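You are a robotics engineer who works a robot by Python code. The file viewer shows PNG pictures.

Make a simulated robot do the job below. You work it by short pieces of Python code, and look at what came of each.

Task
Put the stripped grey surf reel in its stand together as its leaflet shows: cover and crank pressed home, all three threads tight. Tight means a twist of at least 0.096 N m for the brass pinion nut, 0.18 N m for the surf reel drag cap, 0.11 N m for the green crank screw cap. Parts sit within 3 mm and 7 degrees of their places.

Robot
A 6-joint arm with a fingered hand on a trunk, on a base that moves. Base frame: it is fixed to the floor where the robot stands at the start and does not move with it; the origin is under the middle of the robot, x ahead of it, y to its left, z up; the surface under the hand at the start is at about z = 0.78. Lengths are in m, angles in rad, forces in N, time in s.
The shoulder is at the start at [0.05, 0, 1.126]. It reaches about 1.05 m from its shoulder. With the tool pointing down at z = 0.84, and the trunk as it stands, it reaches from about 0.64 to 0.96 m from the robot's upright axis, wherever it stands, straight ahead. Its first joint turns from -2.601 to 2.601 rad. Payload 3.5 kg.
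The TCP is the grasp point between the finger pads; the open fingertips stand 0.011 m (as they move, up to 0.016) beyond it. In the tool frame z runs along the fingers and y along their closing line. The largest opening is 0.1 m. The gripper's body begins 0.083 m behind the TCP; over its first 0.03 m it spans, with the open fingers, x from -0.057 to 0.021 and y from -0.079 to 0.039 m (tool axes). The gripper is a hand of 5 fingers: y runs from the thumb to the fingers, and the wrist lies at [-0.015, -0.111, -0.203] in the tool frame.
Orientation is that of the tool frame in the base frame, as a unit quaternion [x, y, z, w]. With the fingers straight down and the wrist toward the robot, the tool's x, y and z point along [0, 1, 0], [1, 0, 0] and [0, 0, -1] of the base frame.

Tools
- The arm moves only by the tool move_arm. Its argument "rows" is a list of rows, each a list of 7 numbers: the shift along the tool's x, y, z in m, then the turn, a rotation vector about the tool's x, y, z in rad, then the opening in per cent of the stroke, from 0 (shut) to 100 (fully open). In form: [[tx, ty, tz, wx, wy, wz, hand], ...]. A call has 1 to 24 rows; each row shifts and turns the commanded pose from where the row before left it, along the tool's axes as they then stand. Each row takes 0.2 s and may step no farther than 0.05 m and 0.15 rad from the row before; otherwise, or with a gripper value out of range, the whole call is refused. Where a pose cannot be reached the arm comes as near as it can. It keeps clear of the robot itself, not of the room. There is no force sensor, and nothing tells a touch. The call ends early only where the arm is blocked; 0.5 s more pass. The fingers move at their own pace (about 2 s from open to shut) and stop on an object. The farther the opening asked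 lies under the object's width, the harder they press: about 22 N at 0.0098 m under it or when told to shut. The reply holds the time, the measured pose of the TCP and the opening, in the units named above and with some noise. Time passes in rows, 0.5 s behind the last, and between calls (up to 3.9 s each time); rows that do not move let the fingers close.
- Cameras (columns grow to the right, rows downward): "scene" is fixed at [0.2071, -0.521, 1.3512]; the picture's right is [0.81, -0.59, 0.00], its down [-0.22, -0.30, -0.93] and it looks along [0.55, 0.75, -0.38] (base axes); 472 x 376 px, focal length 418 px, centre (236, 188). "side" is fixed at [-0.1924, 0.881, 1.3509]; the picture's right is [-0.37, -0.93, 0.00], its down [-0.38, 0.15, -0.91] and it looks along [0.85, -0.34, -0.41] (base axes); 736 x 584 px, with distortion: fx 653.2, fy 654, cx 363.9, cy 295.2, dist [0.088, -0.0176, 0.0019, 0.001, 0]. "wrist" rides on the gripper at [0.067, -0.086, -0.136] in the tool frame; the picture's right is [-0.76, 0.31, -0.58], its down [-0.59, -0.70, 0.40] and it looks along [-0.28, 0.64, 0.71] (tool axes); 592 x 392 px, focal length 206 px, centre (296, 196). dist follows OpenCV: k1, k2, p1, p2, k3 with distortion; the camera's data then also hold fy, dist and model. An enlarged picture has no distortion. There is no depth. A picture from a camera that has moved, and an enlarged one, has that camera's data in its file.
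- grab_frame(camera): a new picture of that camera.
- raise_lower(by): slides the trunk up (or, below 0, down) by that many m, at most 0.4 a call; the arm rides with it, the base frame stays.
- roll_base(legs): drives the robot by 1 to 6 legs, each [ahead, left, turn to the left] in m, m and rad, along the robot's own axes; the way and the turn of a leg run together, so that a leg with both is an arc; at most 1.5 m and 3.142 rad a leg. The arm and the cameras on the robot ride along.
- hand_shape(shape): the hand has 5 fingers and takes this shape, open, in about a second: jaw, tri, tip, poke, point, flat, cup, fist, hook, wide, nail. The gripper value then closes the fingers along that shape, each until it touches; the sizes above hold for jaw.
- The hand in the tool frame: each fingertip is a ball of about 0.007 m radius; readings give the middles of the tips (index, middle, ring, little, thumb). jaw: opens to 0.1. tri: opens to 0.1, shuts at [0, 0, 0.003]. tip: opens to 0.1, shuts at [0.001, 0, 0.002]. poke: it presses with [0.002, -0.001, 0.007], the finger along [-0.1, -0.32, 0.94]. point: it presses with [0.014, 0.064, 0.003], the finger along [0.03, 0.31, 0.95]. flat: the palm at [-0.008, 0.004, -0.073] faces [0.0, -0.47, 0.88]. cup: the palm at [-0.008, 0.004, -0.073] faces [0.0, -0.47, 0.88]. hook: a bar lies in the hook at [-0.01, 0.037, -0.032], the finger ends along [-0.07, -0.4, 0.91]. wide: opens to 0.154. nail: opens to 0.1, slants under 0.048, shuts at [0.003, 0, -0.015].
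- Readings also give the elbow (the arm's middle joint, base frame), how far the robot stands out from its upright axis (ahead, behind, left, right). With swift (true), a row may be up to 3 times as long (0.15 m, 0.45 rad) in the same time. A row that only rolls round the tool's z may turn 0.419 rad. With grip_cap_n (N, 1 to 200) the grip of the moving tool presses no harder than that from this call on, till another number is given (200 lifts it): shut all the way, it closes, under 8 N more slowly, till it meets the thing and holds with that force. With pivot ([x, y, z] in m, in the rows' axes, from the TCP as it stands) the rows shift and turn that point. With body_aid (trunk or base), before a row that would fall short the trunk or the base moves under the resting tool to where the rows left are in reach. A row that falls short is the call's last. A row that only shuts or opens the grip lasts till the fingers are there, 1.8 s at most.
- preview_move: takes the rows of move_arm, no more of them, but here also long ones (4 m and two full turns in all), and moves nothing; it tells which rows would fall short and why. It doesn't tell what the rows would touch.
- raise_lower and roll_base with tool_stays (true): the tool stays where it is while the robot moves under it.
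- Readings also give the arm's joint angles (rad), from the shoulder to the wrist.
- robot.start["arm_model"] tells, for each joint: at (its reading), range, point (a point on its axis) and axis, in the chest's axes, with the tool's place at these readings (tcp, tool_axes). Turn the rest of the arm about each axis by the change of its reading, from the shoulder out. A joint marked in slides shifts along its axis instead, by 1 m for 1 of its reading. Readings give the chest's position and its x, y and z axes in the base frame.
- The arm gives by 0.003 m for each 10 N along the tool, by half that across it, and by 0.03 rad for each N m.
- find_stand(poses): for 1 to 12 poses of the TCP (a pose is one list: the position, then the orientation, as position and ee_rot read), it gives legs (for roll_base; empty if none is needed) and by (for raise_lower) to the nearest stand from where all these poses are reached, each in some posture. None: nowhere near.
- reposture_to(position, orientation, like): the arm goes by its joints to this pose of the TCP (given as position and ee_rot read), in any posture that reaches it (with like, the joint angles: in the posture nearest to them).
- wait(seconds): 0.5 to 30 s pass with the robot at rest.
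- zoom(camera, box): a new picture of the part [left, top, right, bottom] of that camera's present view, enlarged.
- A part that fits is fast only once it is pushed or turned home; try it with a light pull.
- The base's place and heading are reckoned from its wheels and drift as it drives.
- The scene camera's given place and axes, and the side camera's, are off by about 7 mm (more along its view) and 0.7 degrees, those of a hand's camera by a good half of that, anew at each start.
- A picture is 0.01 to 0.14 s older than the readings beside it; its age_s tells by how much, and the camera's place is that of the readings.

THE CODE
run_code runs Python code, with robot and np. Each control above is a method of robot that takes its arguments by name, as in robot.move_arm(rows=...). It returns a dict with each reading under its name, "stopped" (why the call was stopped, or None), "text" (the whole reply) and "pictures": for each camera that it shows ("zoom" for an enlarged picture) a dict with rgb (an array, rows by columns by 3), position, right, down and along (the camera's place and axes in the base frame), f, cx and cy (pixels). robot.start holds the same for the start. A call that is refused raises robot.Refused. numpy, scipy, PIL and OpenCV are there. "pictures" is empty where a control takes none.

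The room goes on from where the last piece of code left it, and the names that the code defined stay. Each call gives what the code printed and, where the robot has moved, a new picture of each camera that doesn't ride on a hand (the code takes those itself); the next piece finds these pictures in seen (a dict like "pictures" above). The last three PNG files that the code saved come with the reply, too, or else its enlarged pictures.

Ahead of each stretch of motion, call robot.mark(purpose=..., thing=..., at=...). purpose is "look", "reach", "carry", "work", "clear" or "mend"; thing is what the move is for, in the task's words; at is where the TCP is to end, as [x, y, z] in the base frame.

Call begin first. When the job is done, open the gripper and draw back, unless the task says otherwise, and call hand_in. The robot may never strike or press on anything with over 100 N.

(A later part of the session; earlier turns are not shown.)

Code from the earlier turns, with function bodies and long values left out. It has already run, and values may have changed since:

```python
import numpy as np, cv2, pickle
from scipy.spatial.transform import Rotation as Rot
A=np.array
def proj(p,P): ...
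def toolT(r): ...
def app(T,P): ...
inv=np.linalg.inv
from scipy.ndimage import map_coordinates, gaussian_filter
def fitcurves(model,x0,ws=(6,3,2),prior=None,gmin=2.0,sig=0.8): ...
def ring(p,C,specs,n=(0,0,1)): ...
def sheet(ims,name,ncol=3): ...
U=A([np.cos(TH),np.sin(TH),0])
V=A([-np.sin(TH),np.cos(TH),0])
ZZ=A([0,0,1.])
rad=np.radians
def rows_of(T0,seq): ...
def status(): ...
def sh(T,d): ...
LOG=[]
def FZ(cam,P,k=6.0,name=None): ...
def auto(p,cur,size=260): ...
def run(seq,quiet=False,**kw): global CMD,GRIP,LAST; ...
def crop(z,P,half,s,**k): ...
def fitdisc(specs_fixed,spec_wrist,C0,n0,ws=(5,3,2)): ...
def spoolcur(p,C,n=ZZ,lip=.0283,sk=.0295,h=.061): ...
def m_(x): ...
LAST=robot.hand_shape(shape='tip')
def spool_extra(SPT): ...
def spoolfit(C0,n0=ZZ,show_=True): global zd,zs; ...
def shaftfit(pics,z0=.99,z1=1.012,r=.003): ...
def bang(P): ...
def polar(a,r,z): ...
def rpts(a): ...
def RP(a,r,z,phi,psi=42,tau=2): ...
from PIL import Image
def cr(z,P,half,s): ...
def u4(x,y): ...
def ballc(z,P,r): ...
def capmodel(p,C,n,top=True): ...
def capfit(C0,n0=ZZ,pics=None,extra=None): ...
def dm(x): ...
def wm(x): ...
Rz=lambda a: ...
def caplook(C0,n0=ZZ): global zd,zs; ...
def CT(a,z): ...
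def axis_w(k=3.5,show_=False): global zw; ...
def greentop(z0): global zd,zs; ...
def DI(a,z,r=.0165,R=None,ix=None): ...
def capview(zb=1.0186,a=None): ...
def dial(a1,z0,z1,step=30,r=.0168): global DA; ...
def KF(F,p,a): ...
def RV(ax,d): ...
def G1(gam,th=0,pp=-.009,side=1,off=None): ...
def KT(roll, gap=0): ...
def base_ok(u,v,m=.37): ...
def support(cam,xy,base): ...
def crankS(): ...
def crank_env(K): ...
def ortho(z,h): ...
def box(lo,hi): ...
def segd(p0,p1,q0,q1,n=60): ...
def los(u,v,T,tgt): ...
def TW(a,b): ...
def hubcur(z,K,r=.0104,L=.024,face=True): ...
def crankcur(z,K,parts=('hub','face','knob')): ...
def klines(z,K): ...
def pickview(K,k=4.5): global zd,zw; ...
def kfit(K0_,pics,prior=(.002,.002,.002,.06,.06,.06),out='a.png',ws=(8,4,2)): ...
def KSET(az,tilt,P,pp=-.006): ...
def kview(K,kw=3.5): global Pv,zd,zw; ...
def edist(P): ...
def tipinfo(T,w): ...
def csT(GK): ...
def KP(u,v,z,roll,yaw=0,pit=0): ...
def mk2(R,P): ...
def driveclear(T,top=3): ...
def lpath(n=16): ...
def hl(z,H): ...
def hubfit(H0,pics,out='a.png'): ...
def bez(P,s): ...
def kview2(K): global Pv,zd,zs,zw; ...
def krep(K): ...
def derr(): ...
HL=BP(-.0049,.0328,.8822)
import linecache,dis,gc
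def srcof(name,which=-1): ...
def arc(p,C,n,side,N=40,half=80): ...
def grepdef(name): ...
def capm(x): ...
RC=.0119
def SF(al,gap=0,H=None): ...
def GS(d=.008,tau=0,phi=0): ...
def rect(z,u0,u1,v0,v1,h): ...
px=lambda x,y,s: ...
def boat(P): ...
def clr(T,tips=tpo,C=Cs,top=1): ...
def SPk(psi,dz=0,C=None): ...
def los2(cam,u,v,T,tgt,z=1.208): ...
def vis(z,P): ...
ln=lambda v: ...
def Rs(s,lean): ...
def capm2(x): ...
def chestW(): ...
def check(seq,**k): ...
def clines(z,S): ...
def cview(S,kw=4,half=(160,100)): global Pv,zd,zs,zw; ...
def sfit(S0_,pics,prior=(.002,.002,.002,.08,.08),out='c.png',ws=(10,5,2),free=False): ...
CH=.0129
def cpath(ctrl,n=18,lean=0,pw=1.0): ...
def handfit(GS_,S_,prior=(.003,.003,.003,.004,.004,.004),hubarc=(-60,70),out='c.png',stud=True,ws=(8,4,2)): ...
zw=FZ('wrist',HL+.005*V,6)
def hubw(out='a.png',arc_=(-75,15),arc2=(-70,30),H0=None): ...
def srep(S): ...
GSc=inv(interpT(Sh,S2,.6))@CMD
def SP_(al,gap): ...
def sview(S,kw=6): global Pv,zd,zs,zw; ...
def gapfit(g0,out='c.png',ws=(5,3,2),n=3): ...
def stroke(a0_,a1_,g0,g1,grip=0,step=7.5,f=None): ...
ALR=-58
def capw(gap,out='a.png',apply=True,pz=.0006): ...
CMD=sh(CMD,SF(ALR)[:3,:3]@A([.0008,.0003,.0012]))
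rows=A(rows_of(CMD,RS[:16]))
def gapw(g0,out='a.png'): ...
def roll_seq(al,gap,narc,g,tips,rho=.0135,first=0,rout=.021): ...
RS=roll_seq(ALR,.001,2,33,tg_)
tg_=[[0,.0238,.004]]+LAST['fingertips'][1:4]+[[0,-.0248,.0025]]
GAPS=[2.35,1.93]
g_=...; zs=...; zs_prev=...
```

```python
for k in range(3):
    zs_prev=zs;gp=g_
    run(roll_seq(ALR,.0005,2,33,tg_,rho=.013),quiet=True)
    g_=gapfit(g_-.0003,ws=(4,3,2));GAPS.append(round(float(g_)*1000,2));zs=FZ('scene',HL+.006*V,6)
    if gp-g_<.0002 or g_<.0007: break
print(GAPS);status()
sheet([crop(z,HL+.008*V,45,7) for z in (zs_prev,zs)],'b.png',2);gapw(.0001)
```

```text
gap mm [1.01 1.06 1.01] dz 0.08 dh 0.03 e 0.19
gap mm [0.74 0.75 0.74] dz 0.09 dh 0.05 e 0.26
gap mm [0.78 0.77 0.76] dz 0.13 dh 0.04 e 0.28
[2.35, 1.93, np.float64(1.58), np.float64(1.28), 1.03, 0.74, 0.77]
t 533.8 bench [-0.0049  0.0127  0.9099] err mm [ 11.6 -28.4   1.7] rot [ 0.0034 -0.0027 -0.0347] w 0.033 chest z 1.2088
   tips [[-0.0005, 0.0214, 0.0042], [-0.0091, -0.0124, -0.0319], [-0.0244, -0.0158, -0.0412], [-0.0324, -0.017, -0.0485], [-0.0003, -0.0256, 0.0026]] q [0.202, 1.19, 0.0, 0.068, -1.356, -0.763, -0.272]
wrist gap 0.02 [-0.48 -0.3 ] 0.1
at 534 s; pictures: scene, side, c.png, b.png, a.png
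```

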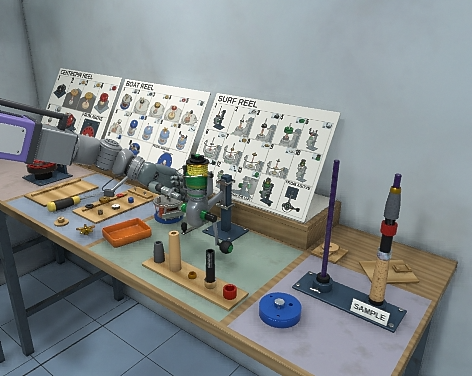

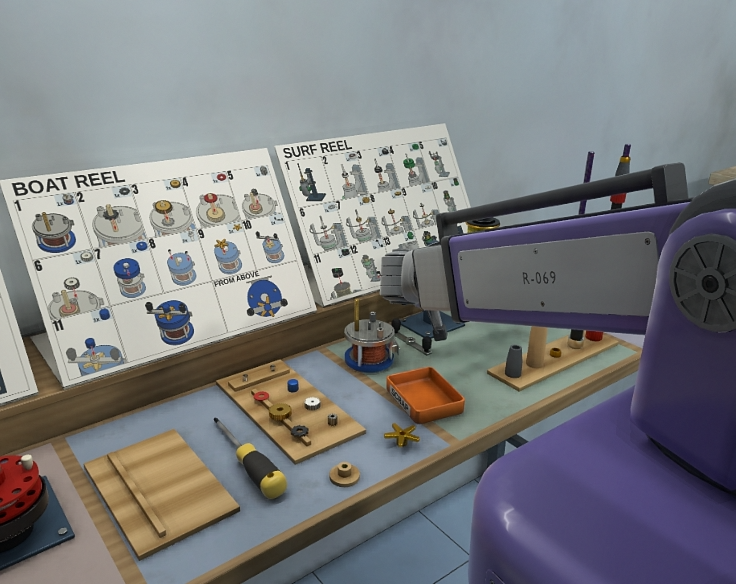

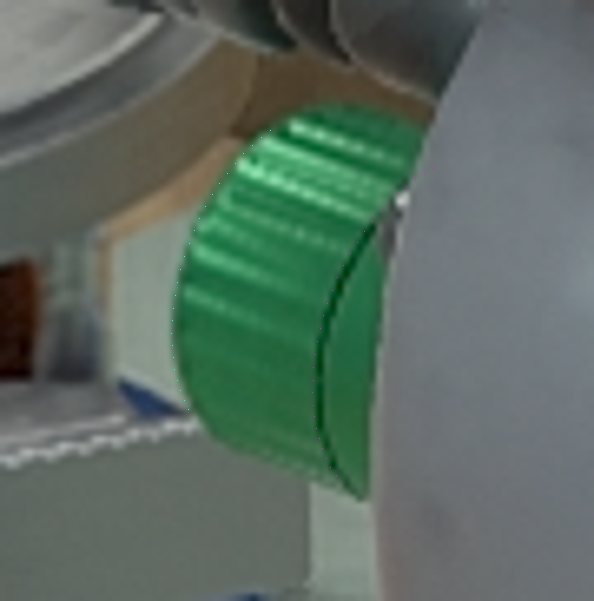

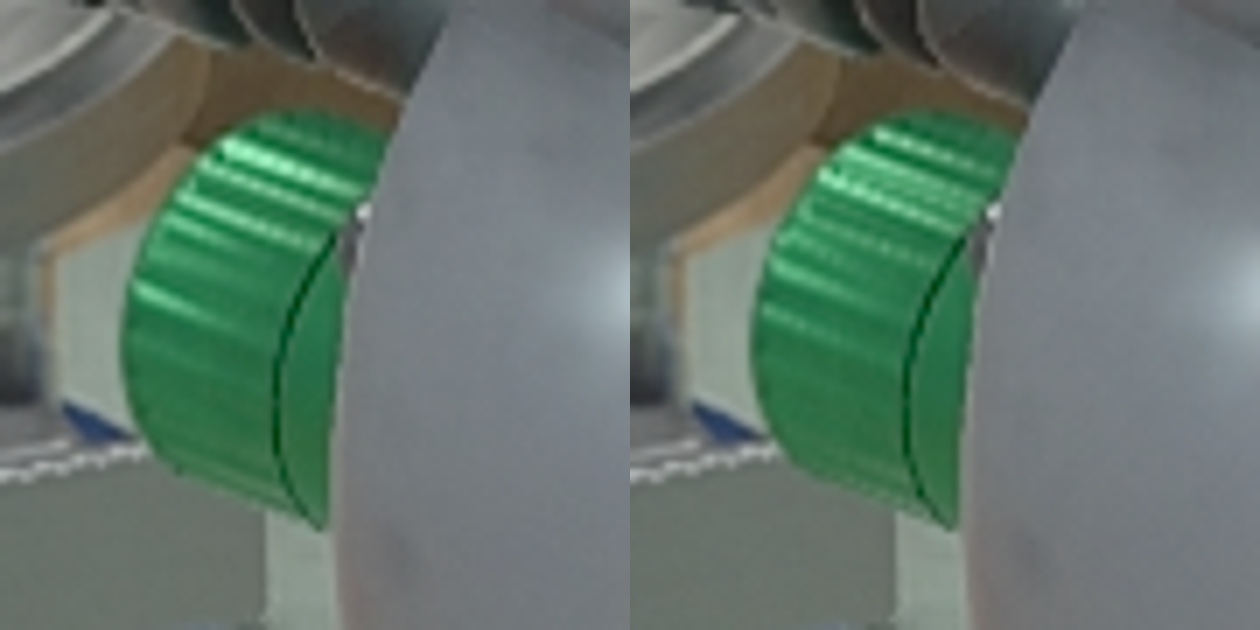

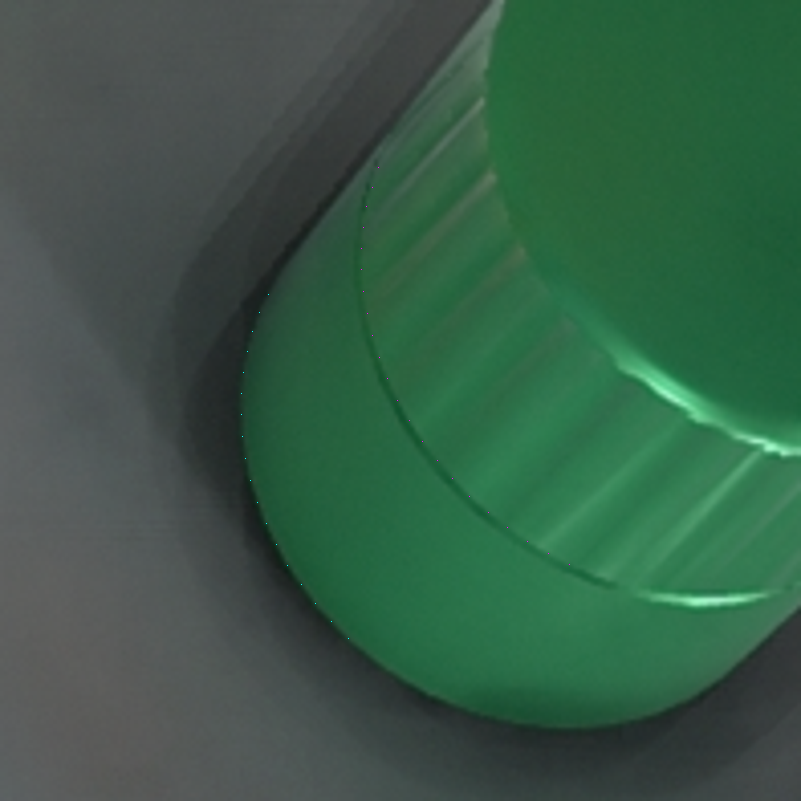

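```python
dW=SF(ALR)[:3,:3]@A([.0008,.0003,.0012])
def SQ_(al,gap): return sh(SF(al,gap)@GSc,dW*float(np.clip((al+58)/60,0,1)))
cur_=(inv(SF(ALR,.0005))@CMD)[:2,3]-GSc[:2,3];print(cur_*1000)
off=lambda al,d,g=33:(sh(SQ_(al,.0007),SF(ALR)[:3,:3]@A([d[0],d[1],0])),g)
sq=[off(-57,(-.017,-.0085)),off(-53,(-.0115,-.002)),off(-47,(-.004,0))]+stroke(-47,0,.0007,.0007,grip=33,step=8.5,f=SQ_)
for T,g in sq[:4]: print([round(float(np.linalg.norm(app(inv(SF(0))@T,A(tg_[i]))[:2])*1000),1) for i in (0,4)])
rows=A(rows_of(CMD,sq));print(np.linalg.norm(rows[:,3:6],axis=1).round(3));check(sq,tips=tg_,top=6)
Tg=SQ_(0,.0007)
run(sq+[(Tg,0)]*4,grip_cap_n=15)
rot0=Rot.from_matrix(toolT(LAST)[:3,:3]@CMD[:3,:3].T).as_rotvec();e0=A(LAST['position'])-CMD[:3,3]
sview(SF(0,0));zsA=zs;zwA=zw
```

```text
[-18.1385 -15.6704]
[23.2, 39.2]
[23.7, 31.5]
[22.8, 27.0]
[23.0, 25.7]
[0.017 0.07  0.105 0.094 0.116 0.131 0.137 0.131 0.116 0.094]
10 rows; margin 0.19 dq max [0.   0.01 0.   0.02 0.07 0.09 0.14] end q [ 0.16  1.24  0.    0.18 -0.95 -1.34 -1.33]
  clear [('index', 'hubs', 5.7, 2), ('thumb', 'body', 6.4, 9), ('index', 'body', 7.1, 7), ('thumb', 'hubs', 7.2, 9), ('palm', 'boat', 16.9, 9), ('thumb', 'shaft', 17.5, 0)]
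t 538.2 bench [0.0013 0.01   0.8842] err mm [ 12.9 -29.9   1.8] rot [ 0.0006 -0.0055 -0.0363] w 0.019 chest z 1.2091
   tips [[0.0009, 0.0158, 0.0039], [-0.008, -0.0173, -0.047], [-0.0232, -0.0201, -0.0525], [-0.0319, -0.0175, -0.0624], [0.0011, -0.0157, 0.0024]] q [0.166, 1.248, 0.0, 0.182, -0.951, -1.339, -1.33]
at 538 s; pictures: scene, side, a.png, b.png
```

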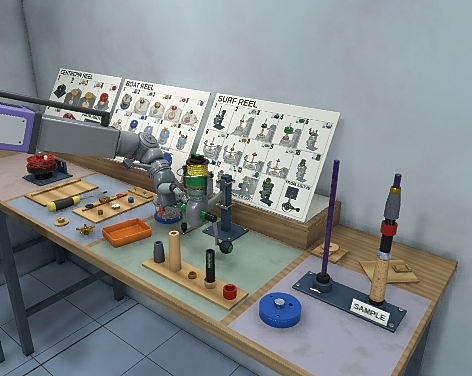

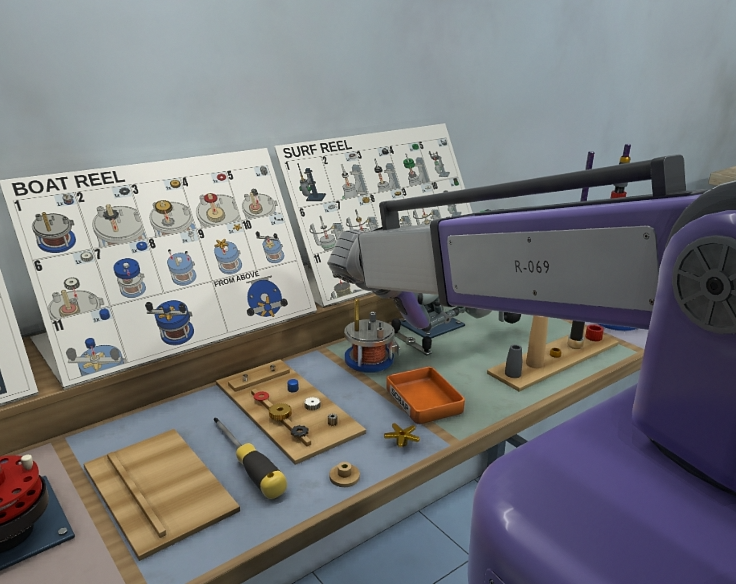

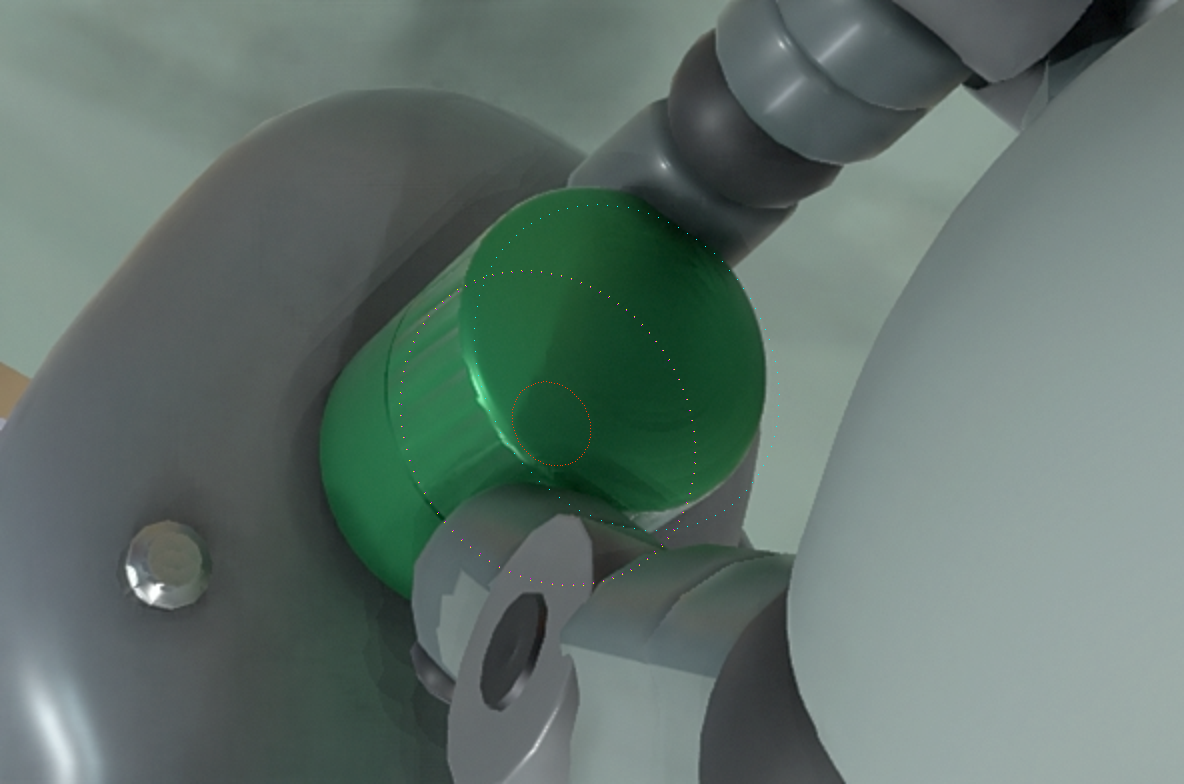

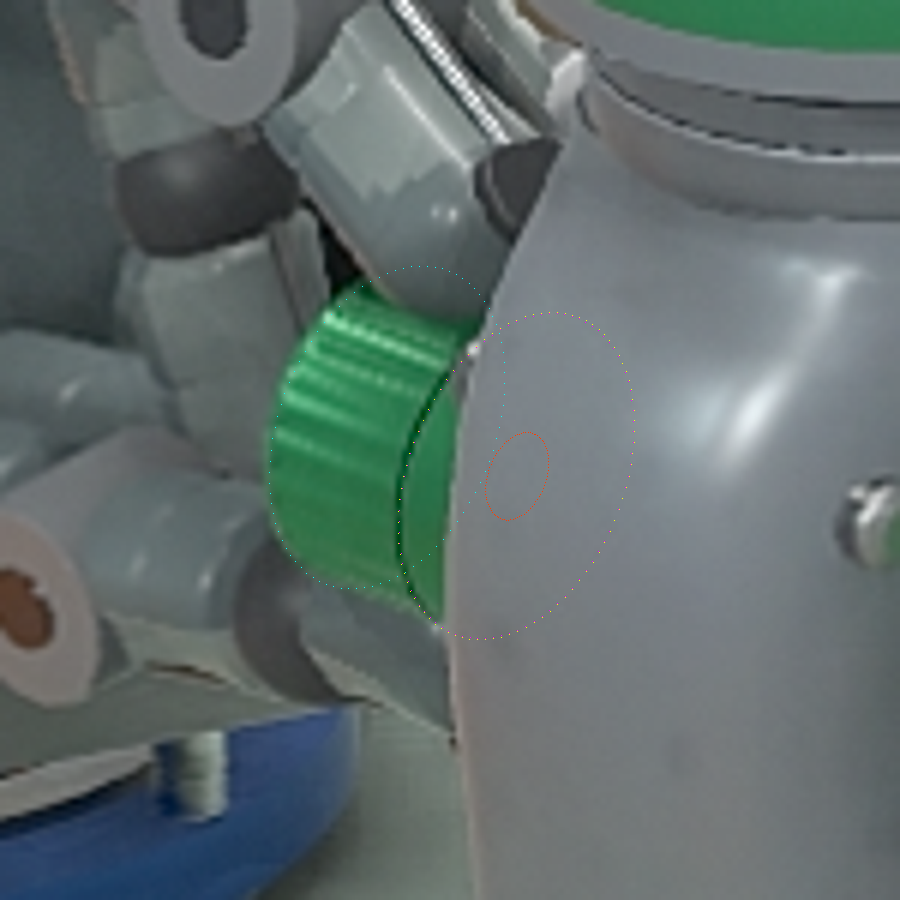

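```python
dW=dW+.6*(-.0013*U-.00046*ZZ)
def knurl(z,C=None,a0_=-100,a1_=100,ax=(.003,.010)):
    """brightness around the cap's side against the angle from the vertical (>0 to the back)"""
    from scipy.ndimage import map_coordinates
    C=HL if C is None else C;al=np.arange(a0_,a1_+.01,.5);im=z['rgb'].astype(float).mean(2);o=[]
    for d in np.linspace(*ax,12):
        P=C+d*V+RC*(np.outer(np.cos(np.radians(al)),ZZ)+np.outer(np.sin(np.radians(al)),U));uv=proj(z,P);o.append(map_coordinates(im,[uv[:,1],uv[:,0]],order=1))
    return al,A(o)
def rerr(): 
    r_=Rot.from_matrix(toolT(LAST)[:3,:3]@CMD[:3,:3].T).as_rotvec()-rot0;print('rot give about V %.4f'%(r_@V))
run(stroke(0,-60,.0007,.0007,step=6.5,f=SQ_));rerr();derr()
sview(SF(0,0));zsB=zs;zwB=zw
sheet([crop(z,HL+.008*V,45,7) for z in (zsA,zsB)],'c.png',2)
```

```text
t 540.8 bench [-0.0006  0.0104  0.8871] err mm [ 13.  -30.6   2.6] rot [-0.0009  0.0076 -0.0397] w 0.0156 chest z 1.2091
   tips [[0.003, 0.0153, 0.0037], [-0.0075, -0.0161, -0.0484], [-0.0238, -0.0196, -0.0556], [-0.0317, -0.0172, -0.0629], [-0.0045, -0.0149, 0.0025]] q [0.202, 1.15, 0.0, 0.08, -1.417, -0.754, -0.18]
rot give about V 0.0130
give u,v,z mm [-0.13 -0.74  0.77]
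at 541 s; pictures: scene, side, a.png, b.png, c.png
```

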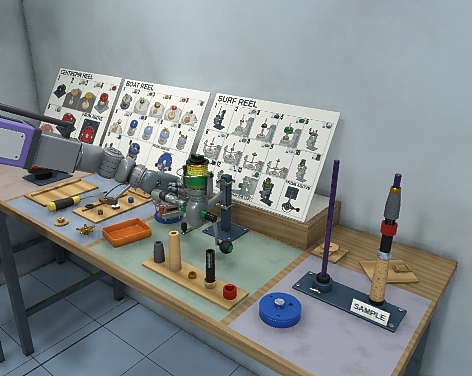

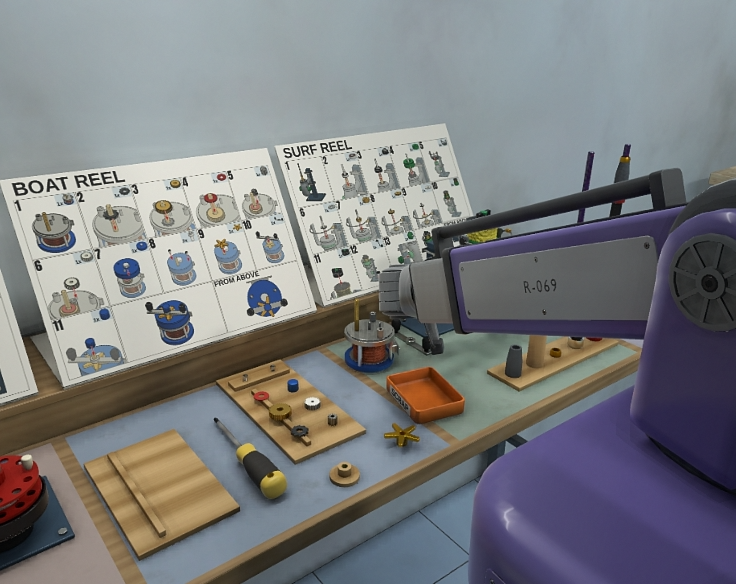

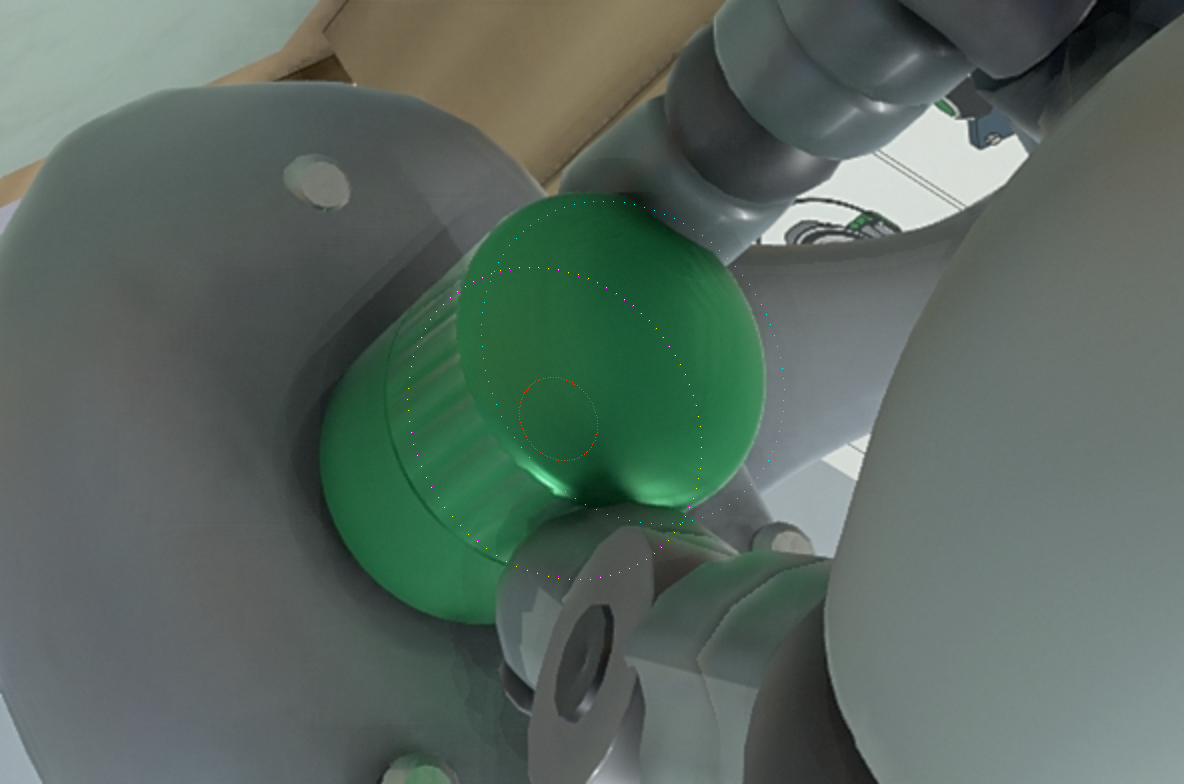

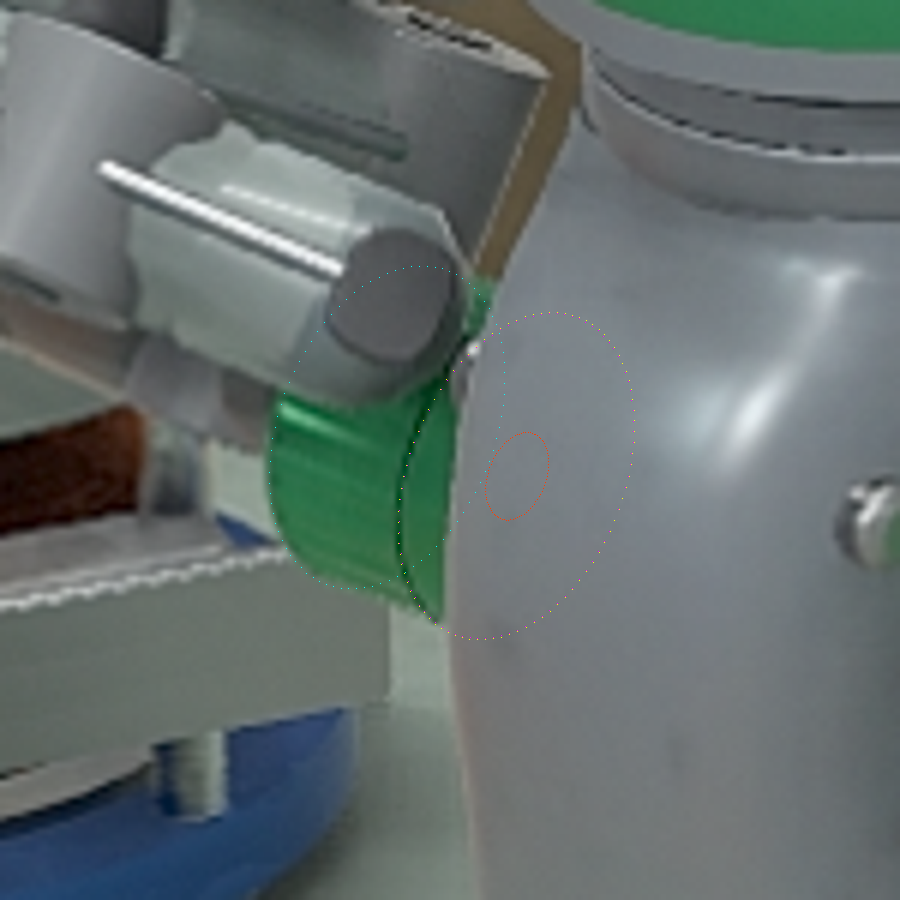

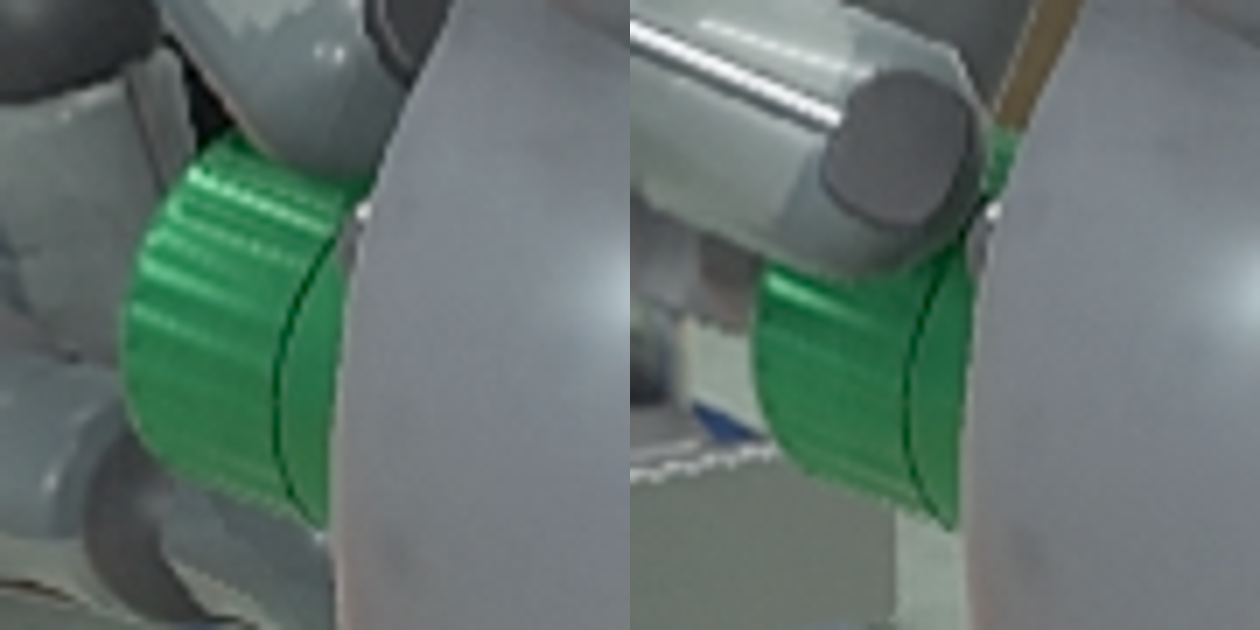

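```python
for i,(T,g,r) in enumerate(LOG):
    f=A(r['fingertips']);
    if abs(f[0,0]-f[4,0])>.0035 and r['shape'] in('tip','nail','tri'): 
        e=Rot.from_matrix(toolT(r)[:3,:3]@T[:3,:3].T).as_rotvec()
        print(i,r['clock'],r['shape'],g,r['grip_width'],f[0],f[4],np.round(e,4))
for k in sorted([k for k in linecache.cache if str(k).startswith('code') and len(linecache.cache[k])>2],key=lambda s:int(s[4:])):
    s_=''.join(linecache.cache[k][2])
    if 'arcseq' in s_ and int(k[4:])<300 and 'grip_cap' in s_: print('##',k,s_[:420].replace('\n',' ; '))
```

```text
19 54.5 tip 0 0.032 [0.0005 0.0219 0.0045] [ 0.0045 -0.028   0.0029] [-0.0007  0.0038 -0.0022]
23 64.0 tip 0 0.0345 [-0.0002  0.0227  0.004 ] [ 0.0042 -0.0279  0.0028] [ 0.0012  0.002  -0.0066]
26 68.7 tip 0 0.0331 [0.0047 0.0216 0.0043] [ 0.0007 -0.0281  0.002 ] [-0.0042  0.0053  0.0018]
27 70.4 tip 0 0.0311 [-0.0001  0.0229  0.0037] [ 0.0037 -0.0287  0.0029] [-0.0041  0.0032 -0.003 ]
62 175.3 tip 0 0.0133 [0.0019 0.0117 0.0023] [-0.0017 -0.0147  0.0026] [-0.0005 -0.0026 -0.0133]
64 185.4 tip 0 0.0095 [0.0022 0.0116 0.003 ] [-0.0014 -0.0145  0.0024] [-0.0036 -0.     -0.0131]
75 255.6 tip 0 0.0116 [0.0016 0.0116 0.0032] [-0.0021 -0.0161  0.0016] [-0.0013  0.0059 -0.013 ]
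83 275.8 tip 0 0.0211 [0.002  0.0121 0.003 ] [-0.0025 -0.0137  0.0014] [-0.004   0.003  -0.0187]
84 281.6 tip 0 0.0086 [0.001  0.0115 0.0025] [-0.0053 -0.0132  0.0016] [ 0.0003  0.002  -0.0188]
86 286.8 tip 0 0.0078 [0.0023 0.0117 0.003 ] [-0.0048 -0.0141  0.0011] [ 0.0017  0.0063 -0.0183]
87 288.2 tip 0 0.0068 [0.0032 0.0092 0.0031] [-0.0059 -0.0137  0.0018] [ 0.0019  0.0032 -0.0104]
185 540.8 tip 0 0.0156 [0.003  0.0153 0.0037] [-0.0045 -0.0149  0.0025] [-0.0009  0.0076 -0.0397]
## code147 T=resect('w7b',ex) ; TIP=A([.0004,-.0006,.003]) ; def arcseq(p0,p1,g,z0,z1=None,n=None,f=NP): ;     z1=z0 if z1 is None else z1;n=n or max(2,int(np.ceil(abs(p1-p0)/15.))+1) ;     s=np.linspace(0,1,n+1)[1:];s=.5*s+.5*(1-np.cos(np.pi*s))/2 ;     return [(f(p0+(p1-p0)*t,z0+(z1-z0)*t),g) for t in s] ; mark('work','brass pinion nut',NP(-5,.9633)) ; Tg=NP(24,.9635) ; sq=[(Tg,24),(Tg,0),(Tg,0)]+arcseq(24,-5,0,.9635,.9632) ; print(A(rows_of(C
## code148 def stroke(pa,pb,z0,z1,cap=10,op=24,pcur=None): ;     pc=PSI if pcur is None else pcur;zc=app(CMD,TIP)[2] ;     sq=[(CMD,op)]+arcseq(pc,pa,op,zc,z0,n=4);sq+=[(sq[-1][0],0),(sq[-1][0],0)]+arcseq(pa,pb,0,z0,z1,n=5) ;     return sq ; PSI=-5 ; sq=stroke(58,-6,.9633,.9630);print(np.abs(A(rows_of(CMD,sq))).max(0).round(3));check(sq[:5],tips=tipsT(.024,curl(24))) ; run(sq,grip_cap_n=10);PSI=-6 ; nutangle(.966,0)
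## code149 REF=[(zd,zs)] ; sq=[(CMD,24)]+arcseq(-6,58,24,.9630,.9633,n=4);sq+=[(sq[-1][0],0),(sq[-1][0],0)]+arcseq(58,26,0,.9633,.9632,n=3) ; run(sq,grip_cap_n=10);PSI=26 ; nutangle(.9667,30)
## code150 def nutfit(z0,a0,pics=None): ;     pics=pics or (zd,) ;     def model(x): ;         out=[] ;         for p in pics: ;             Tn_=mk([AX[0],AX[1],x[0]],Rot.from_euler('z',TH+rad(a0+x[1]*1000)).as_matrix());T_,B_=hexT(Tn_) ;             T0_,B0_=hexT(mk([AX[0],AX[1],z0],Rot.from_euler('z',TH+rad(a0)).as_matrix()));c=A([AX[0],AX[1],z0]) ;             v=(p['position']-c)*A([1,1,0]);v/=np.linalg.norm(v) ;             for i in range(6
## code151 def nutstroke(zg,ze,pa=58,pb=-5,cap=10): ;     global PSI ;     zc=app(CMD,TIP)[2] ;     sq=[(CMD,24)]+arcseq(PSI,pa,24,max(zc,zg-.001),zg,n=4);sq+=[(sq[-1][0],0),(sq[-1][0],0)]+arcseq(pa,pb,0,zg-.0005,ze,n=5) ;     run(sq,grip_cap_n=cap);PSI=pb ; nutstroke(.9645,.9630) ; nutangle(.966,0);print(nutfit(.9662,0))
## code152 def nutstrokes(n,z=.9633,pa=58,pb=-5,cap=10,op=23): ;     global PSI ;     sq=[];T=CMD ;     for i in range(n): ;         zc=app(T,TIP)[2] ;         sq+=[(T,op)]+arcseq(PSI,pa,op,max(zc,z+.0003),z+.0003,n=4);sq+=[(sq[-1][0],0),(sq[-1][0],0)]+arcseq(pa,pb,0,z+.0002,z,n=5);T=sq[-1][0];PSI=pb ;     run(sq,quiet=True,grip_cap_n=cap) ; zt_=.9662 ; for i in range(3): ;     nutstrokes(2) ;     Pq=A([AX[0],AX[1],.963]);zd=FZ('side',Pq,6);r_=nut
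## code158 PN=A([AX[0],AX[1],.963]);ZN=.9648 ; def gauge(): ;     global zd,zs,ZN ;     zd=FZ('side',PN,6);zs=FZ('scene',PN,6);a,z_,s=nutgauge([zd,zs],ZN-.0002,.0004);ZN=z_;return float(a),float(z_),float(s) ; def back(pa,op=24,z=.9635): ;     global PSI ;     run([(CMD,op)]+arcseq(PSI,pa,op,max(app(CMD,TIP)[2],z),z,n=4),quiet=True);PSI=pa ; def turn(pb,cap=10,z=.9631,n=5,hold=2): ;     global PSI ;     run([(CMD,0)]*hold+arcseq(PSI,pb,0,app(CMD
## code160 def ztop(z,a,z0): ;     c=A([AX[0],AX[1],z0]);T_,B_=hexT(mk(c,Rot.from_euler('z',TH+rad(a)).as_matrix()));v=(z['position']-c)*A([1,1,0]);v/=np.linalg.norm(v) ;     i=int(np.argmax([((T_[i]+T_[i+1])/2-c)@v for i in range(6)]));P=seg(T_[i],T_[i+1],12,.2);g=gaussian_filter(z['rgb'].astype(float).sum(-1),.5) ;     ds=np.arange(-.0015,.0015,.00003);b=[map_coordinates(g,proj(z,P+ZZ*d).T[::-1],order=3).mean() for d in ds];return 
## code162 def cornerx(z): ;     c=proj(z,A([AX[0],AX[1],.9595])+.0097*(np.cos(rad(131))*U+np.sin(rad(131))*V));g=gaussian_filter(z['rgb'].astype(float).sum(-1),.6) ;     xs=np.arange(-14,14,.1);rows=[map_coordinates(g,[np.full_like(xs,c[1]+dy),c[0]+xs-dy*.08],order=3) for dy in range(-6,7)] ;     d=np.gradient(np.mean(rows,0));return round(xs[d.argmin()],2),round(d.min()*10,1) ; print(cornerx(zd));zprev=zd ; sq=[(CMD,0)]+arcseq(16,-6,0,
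at 541 s; pictures: none, as the robot has not moved
```

```python
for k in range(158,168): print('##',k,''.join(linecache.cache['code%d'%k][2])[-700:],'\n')
for i in list(range(78,92)):
    T,g,r=LOG[i];f=A(r['fingertips']);e=Rot.from_matrix(toolT(r)[:3,:3]@T[:3,:3].T).as_rotvec();print(i,r['clock'],g,f[0,:2],f[4,:2],np.round(e,4))
print()
for i in range(170,len(LOG)):
    T,g,r=LOG[i];f=A(r['fingertips']);Tr_=toolT(r);e=Rot.from_matrix(Tr_[:3,:3]@T[:3,:3].T).as_rotvec()
    y=-T[:3,1];print(i,r['clock'],g,'al %.0f'%np.degrees(np.arctan2(y@U,y[2])),f[0,:2],f[4,:2],'V %.4f'%(e@V),r['joint angles'][4:])
```

```text
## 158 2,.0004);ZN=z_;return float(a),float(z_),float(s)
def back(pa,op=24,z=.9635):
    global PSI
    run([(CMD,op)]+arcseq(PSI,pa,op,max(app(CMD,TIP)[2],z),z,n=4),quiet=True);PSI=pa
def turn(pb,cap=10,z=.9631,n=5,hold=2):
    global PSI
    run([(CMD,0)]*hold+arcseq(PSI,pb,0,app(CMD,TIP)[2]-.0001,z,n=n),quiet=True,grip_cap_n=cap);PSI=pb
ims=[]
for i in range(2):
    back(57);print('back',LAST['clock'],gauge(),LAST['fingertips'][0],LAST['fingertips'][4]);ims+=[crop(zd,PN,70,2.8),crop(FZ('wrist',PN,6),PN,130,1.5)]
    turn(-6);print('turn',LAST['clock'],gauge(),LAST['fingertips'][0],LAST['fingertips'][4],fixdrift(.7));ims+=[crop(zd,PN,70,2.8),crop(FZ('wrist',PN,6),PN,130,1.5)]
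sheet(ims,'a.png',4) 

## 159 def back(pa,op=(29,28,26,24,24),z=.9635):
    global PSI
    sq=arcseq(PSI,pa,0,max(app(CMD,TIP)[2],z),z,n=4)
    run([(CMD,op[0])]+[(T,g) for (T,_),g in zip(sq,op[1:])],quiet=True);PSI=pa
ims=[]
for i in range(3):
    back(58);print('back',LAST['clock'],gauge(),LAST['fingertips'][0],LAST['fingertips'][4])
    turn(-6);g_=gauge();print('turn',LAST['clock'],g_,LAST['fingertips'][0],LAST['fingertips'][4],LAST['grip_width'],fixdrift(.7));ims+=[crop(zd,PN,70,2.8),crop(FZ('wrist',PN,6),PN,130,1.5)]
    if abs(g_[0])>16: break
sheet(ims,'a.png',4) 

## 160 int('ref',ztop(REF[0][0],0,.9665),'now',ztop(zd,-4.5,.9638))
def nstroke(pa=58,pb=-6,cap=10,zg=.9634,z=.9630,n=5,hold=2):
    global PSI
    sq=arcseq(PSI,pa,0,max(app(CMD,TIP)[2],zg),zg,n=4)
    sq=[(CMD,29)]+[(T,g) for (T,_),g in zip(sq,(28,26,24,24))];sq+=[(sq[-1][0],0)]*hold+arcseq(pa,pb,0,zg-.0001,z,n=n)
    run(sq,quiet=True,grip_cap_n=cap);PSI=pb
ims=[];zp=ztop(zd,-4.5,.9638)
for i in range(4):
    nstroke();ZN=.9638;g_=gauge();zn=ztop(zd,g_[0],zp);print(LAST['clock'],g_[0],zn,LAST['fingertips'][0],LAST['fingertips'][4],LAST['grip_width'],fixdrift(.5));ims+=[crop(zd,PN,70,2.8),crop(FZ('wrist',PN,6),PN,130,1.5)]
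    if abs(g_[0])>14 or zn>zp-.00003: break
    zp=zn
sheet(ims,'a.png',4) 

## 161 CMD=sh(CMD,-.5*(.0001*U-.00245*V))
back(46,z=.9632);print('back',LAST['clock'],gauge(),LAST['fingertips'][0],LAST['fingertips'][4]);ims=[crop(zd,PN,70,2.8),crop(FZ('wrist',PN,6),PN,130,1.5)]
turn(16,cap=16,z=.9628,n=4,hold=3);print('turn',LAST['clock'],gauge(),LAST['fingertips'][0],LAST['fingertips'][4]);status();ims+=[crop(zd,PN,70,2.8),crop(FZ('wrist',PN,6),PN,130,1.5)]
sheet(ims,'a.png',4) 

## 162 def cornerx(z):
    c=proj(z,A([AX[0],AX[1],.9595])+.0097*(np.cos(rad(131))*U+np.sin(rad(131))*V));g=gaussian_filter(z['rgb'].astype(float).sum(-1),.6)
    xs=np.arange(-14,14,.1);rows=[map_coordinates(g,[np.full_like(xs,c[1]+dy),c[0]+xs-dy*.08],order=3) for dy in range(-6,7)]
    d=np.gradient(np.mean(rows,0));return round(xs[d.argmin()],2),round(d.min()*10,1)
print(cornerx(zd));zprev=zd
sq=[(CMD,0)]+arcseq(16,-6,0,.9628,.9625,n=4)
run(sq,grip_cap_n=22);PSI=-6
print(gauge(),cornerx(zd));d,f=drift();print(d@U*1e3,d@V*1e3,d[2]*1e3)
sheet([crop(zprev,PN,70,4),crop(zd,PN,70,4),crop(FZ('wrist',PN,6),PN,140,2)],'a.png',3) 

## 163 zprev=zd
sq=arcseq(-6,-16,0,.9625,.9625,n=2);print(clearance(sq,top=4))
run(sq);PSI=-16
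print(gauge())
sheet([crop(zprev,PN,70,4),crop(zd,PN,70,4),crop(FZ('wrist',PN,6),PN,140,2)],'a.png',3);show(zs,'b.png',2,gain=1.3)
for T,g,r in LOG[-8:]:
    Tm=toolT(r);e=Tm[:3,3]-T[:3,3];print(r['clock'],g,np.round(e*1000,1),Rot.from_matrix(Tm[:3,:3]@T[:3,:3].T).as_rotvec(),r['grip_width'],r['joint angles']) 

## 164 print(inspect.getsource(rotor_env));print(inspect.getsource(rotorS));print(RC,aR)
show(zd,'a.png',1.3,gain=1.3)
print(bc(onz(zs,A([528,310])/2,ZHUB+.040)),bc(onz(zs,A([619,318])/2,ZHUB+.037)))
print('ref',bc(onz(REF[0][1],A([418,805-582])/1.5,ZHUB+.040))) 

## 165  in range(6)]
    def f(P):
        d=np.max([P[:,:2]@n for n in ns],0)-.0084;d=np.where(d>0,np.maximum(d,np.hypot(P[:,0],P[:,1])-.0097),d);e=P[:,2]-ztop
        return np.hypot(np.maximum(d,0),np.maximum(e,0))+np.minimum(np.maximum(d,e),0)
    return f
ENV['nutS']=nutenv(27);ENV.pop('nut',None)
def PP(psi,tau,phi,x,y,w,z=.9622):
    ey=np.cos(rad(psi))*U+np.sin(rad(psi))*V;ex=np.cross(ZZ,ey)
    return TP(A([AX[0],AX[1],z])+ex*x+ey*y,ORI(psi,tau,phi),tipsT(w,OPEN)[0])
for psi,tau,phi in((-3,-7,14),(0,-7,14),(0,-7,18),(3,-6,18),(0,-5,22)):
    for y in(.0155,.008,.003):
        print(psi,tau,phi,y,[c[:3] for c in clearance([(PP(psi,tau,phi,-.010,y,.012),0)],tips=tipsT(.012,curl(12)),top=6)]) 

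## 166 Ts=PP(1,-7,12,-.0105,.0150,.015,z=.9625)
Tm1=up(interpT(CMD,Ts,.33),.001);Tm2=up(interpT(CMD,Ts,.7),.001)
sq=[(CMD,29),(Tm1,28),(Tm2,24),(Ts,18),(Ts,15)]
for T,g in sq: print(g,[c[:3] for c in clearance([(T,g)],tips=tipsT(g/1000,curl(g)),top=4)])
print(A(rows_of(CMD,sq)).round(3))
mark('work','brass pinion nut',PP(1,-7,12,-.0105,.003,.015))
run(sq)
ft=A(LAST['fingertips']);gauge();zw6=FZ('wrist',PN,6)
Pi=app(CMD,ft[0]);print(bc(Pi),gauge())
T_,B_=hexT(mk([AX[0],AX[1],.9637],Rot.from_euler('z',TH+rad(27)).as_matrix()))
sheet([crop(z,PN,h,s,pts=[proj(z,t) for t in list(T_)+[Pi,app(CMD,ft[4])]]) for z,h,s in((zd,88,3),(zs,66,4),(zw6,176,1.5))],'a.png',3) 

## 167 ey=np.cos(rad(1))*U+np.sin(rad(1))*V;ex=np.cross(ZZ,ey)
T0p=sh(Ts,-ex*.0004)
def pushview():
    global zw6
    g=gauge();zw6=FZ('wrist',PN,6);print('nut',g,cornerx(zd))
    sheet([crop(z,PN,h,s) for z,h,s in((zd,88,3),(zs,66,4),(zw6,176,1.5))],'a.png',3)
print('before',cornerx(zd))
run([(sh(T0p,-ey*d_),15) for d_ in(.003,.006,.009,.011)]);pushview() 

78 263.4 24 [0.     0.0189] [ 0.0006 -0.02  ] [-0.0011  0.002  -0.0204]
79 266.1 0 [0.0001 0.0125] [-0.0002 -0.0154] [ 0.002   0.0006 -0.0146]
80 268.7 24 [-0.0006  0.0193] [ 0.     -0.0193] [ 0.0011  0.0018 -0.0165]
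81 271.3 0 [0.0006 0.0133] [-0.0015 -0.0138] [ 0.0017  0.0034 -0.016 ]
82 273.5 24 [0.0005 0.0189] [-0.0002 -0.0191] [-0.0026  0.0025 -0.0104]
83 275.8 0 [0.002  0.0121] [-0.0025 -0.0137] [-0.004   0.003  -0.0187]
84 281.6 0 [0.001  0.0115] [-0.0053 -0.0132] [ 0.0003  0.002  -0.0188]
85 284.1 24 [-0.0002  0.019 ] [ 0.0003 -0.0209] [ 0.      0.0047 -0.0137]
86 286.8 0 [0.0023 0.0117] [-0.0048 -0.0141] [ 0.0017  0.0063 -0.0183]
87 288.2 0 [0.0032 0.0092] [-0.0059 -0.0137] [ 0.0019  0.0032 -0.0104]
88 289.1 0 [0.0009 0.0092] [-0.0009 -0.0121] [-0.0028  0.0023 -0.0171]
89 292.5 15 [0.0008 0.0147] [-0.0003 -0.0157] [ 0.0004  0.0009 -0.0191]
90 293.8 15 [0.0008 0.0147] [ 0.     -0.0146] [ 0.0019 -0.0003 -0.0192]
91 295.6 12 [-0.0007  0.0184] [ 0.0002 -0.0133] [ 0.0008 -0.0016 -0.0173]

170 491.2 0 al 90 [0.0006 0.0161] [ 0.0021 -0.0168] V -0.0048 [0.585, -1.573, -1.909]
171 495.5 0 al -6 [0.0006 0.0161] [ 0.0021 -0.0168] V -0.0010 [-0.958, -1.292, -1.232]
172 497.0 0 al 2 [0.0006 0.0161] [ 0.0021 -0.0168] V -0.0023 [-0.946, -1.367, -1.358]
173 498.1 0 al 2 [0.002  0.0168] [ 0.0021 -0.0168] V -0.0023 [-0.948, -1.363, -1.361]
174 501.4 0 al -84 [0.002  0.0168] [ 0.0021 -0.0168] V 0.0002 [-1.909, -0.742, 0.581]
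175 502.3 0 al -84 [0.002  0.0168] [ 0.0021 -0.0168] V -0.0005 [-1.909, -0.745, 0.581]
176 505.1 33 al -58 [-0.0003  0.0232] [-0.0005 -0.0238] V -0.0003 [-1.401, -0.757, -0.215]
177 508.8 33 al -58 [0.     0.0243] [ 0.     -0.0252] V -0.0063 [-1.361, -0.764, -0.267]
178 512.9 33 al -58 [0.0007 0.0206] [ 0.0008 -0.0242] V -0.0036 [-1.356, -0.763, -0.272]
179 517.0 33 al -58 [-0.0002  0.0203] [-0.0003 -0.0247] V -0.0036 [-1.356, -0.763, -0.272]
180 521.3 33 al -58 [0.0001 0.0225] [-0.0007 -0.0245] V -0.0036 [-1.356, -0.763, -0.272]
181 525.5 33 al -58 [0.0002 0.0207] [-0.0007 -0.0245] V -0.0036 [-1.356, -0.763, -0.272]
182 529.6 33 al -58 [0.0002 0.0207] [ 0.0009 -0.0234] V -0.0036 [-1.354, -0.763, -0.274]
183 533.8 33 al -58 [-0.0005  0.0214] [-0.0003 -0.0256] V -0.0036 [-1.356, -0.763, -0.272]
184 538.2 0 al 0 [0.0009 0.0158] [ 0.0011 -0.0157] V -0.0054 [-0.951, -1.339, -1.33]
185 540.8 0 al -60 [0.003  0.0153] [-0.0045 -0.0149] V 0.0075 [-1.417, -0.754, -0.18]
at 541 s; pictures: none, as the robot has not moved
```

```python
def capfit_w(z):
    def m(x):
        H=HL+x[0]*U+x[1]*ZZ
        return ring(z,H,[(RC-.0001,CH+x[2],[(120,230)]),(RC,0,[(-70,5)]),(.0119,-.013,[(-75,0)])],V)
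    x,e=fitcurves(m,np.zeros(3),ws=(16,8,3,2),prior=[.003,.003,.0005]);return HL+x[0]*U+x[1]*ZZ,e
def kprof(n=3,lo=-170,hi=-60):
    ps=[]
    for k in range(n):
        z=FZ('wrist',HL+.006*V,6);C,e=capfit_w(z);al,o=knurl(z,C,lo,hi,(.002,.009));ps.append(o)
    zs_=FZ('scene',HL+.006*V,6);al2,o2=knurl(zs_,HL,-140,-10,(.003,.011))
    return dict(al=al,w=np.mean(ps,0),al2=al2,s=o2,z=z,zs=zs_,C=C)
def kplot(K_,name='a.png'):
    ims=[]
    for key in ('w','s'):
        for k in K_:
            o=k[key];d=o-gaussian_filter(o,(0,14));d=np.clip(128+d*(9 if key=='w' else 5),0,255).astype(np.uint8)
            ims.append(Image.fromarray(d).resize((o.shape[1]*4,70),Image.BICUBIC).convert('RGB'))
    Wd=max(i.width for i in ims);I=Image.new('RGB',(Wd,len(ims)*74))
    for j,i in enumerate(ims): I.paste(i,(0,j*74))
    I.save(name)
KN=[kprof()]
run([(SQ_(-62.5,.0007),0),(SQ_(-65,.0007),0)]);rerr()
KN.append(kprof());kplot(KN)
sheet([crop(k['z'],k['C']+.004*V,130,2.3) for k in KN],'b.png',2)
sheet([crop(k['zs'],HL+.008*V,45,7) for k in KN],'c.png',2)
```

```text
t 541.6 bench [-0.0009  0.0104  0.8874] err mm [ 12.9 -30.7   2.9] rot [ 0.0048  0.007  -0.0335] w 0.0152 chest z 1.2091
   tips [[0.003, 0.0153, 0.0037], [-0.0075, -0.0161, -0.0484], [-0.0238, -0.0196, -0.0556], [-0.0317, -0.0172, -0.0629], [-0.0051, -0.0143, 0.0021]] q [0.208, 1.134, 0.0, 0.075, -1.511, -0.724, -0.031]
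rot give about V 0.0108
at 542 s; pictures: scene, side, a.png, b.png, c.png
```

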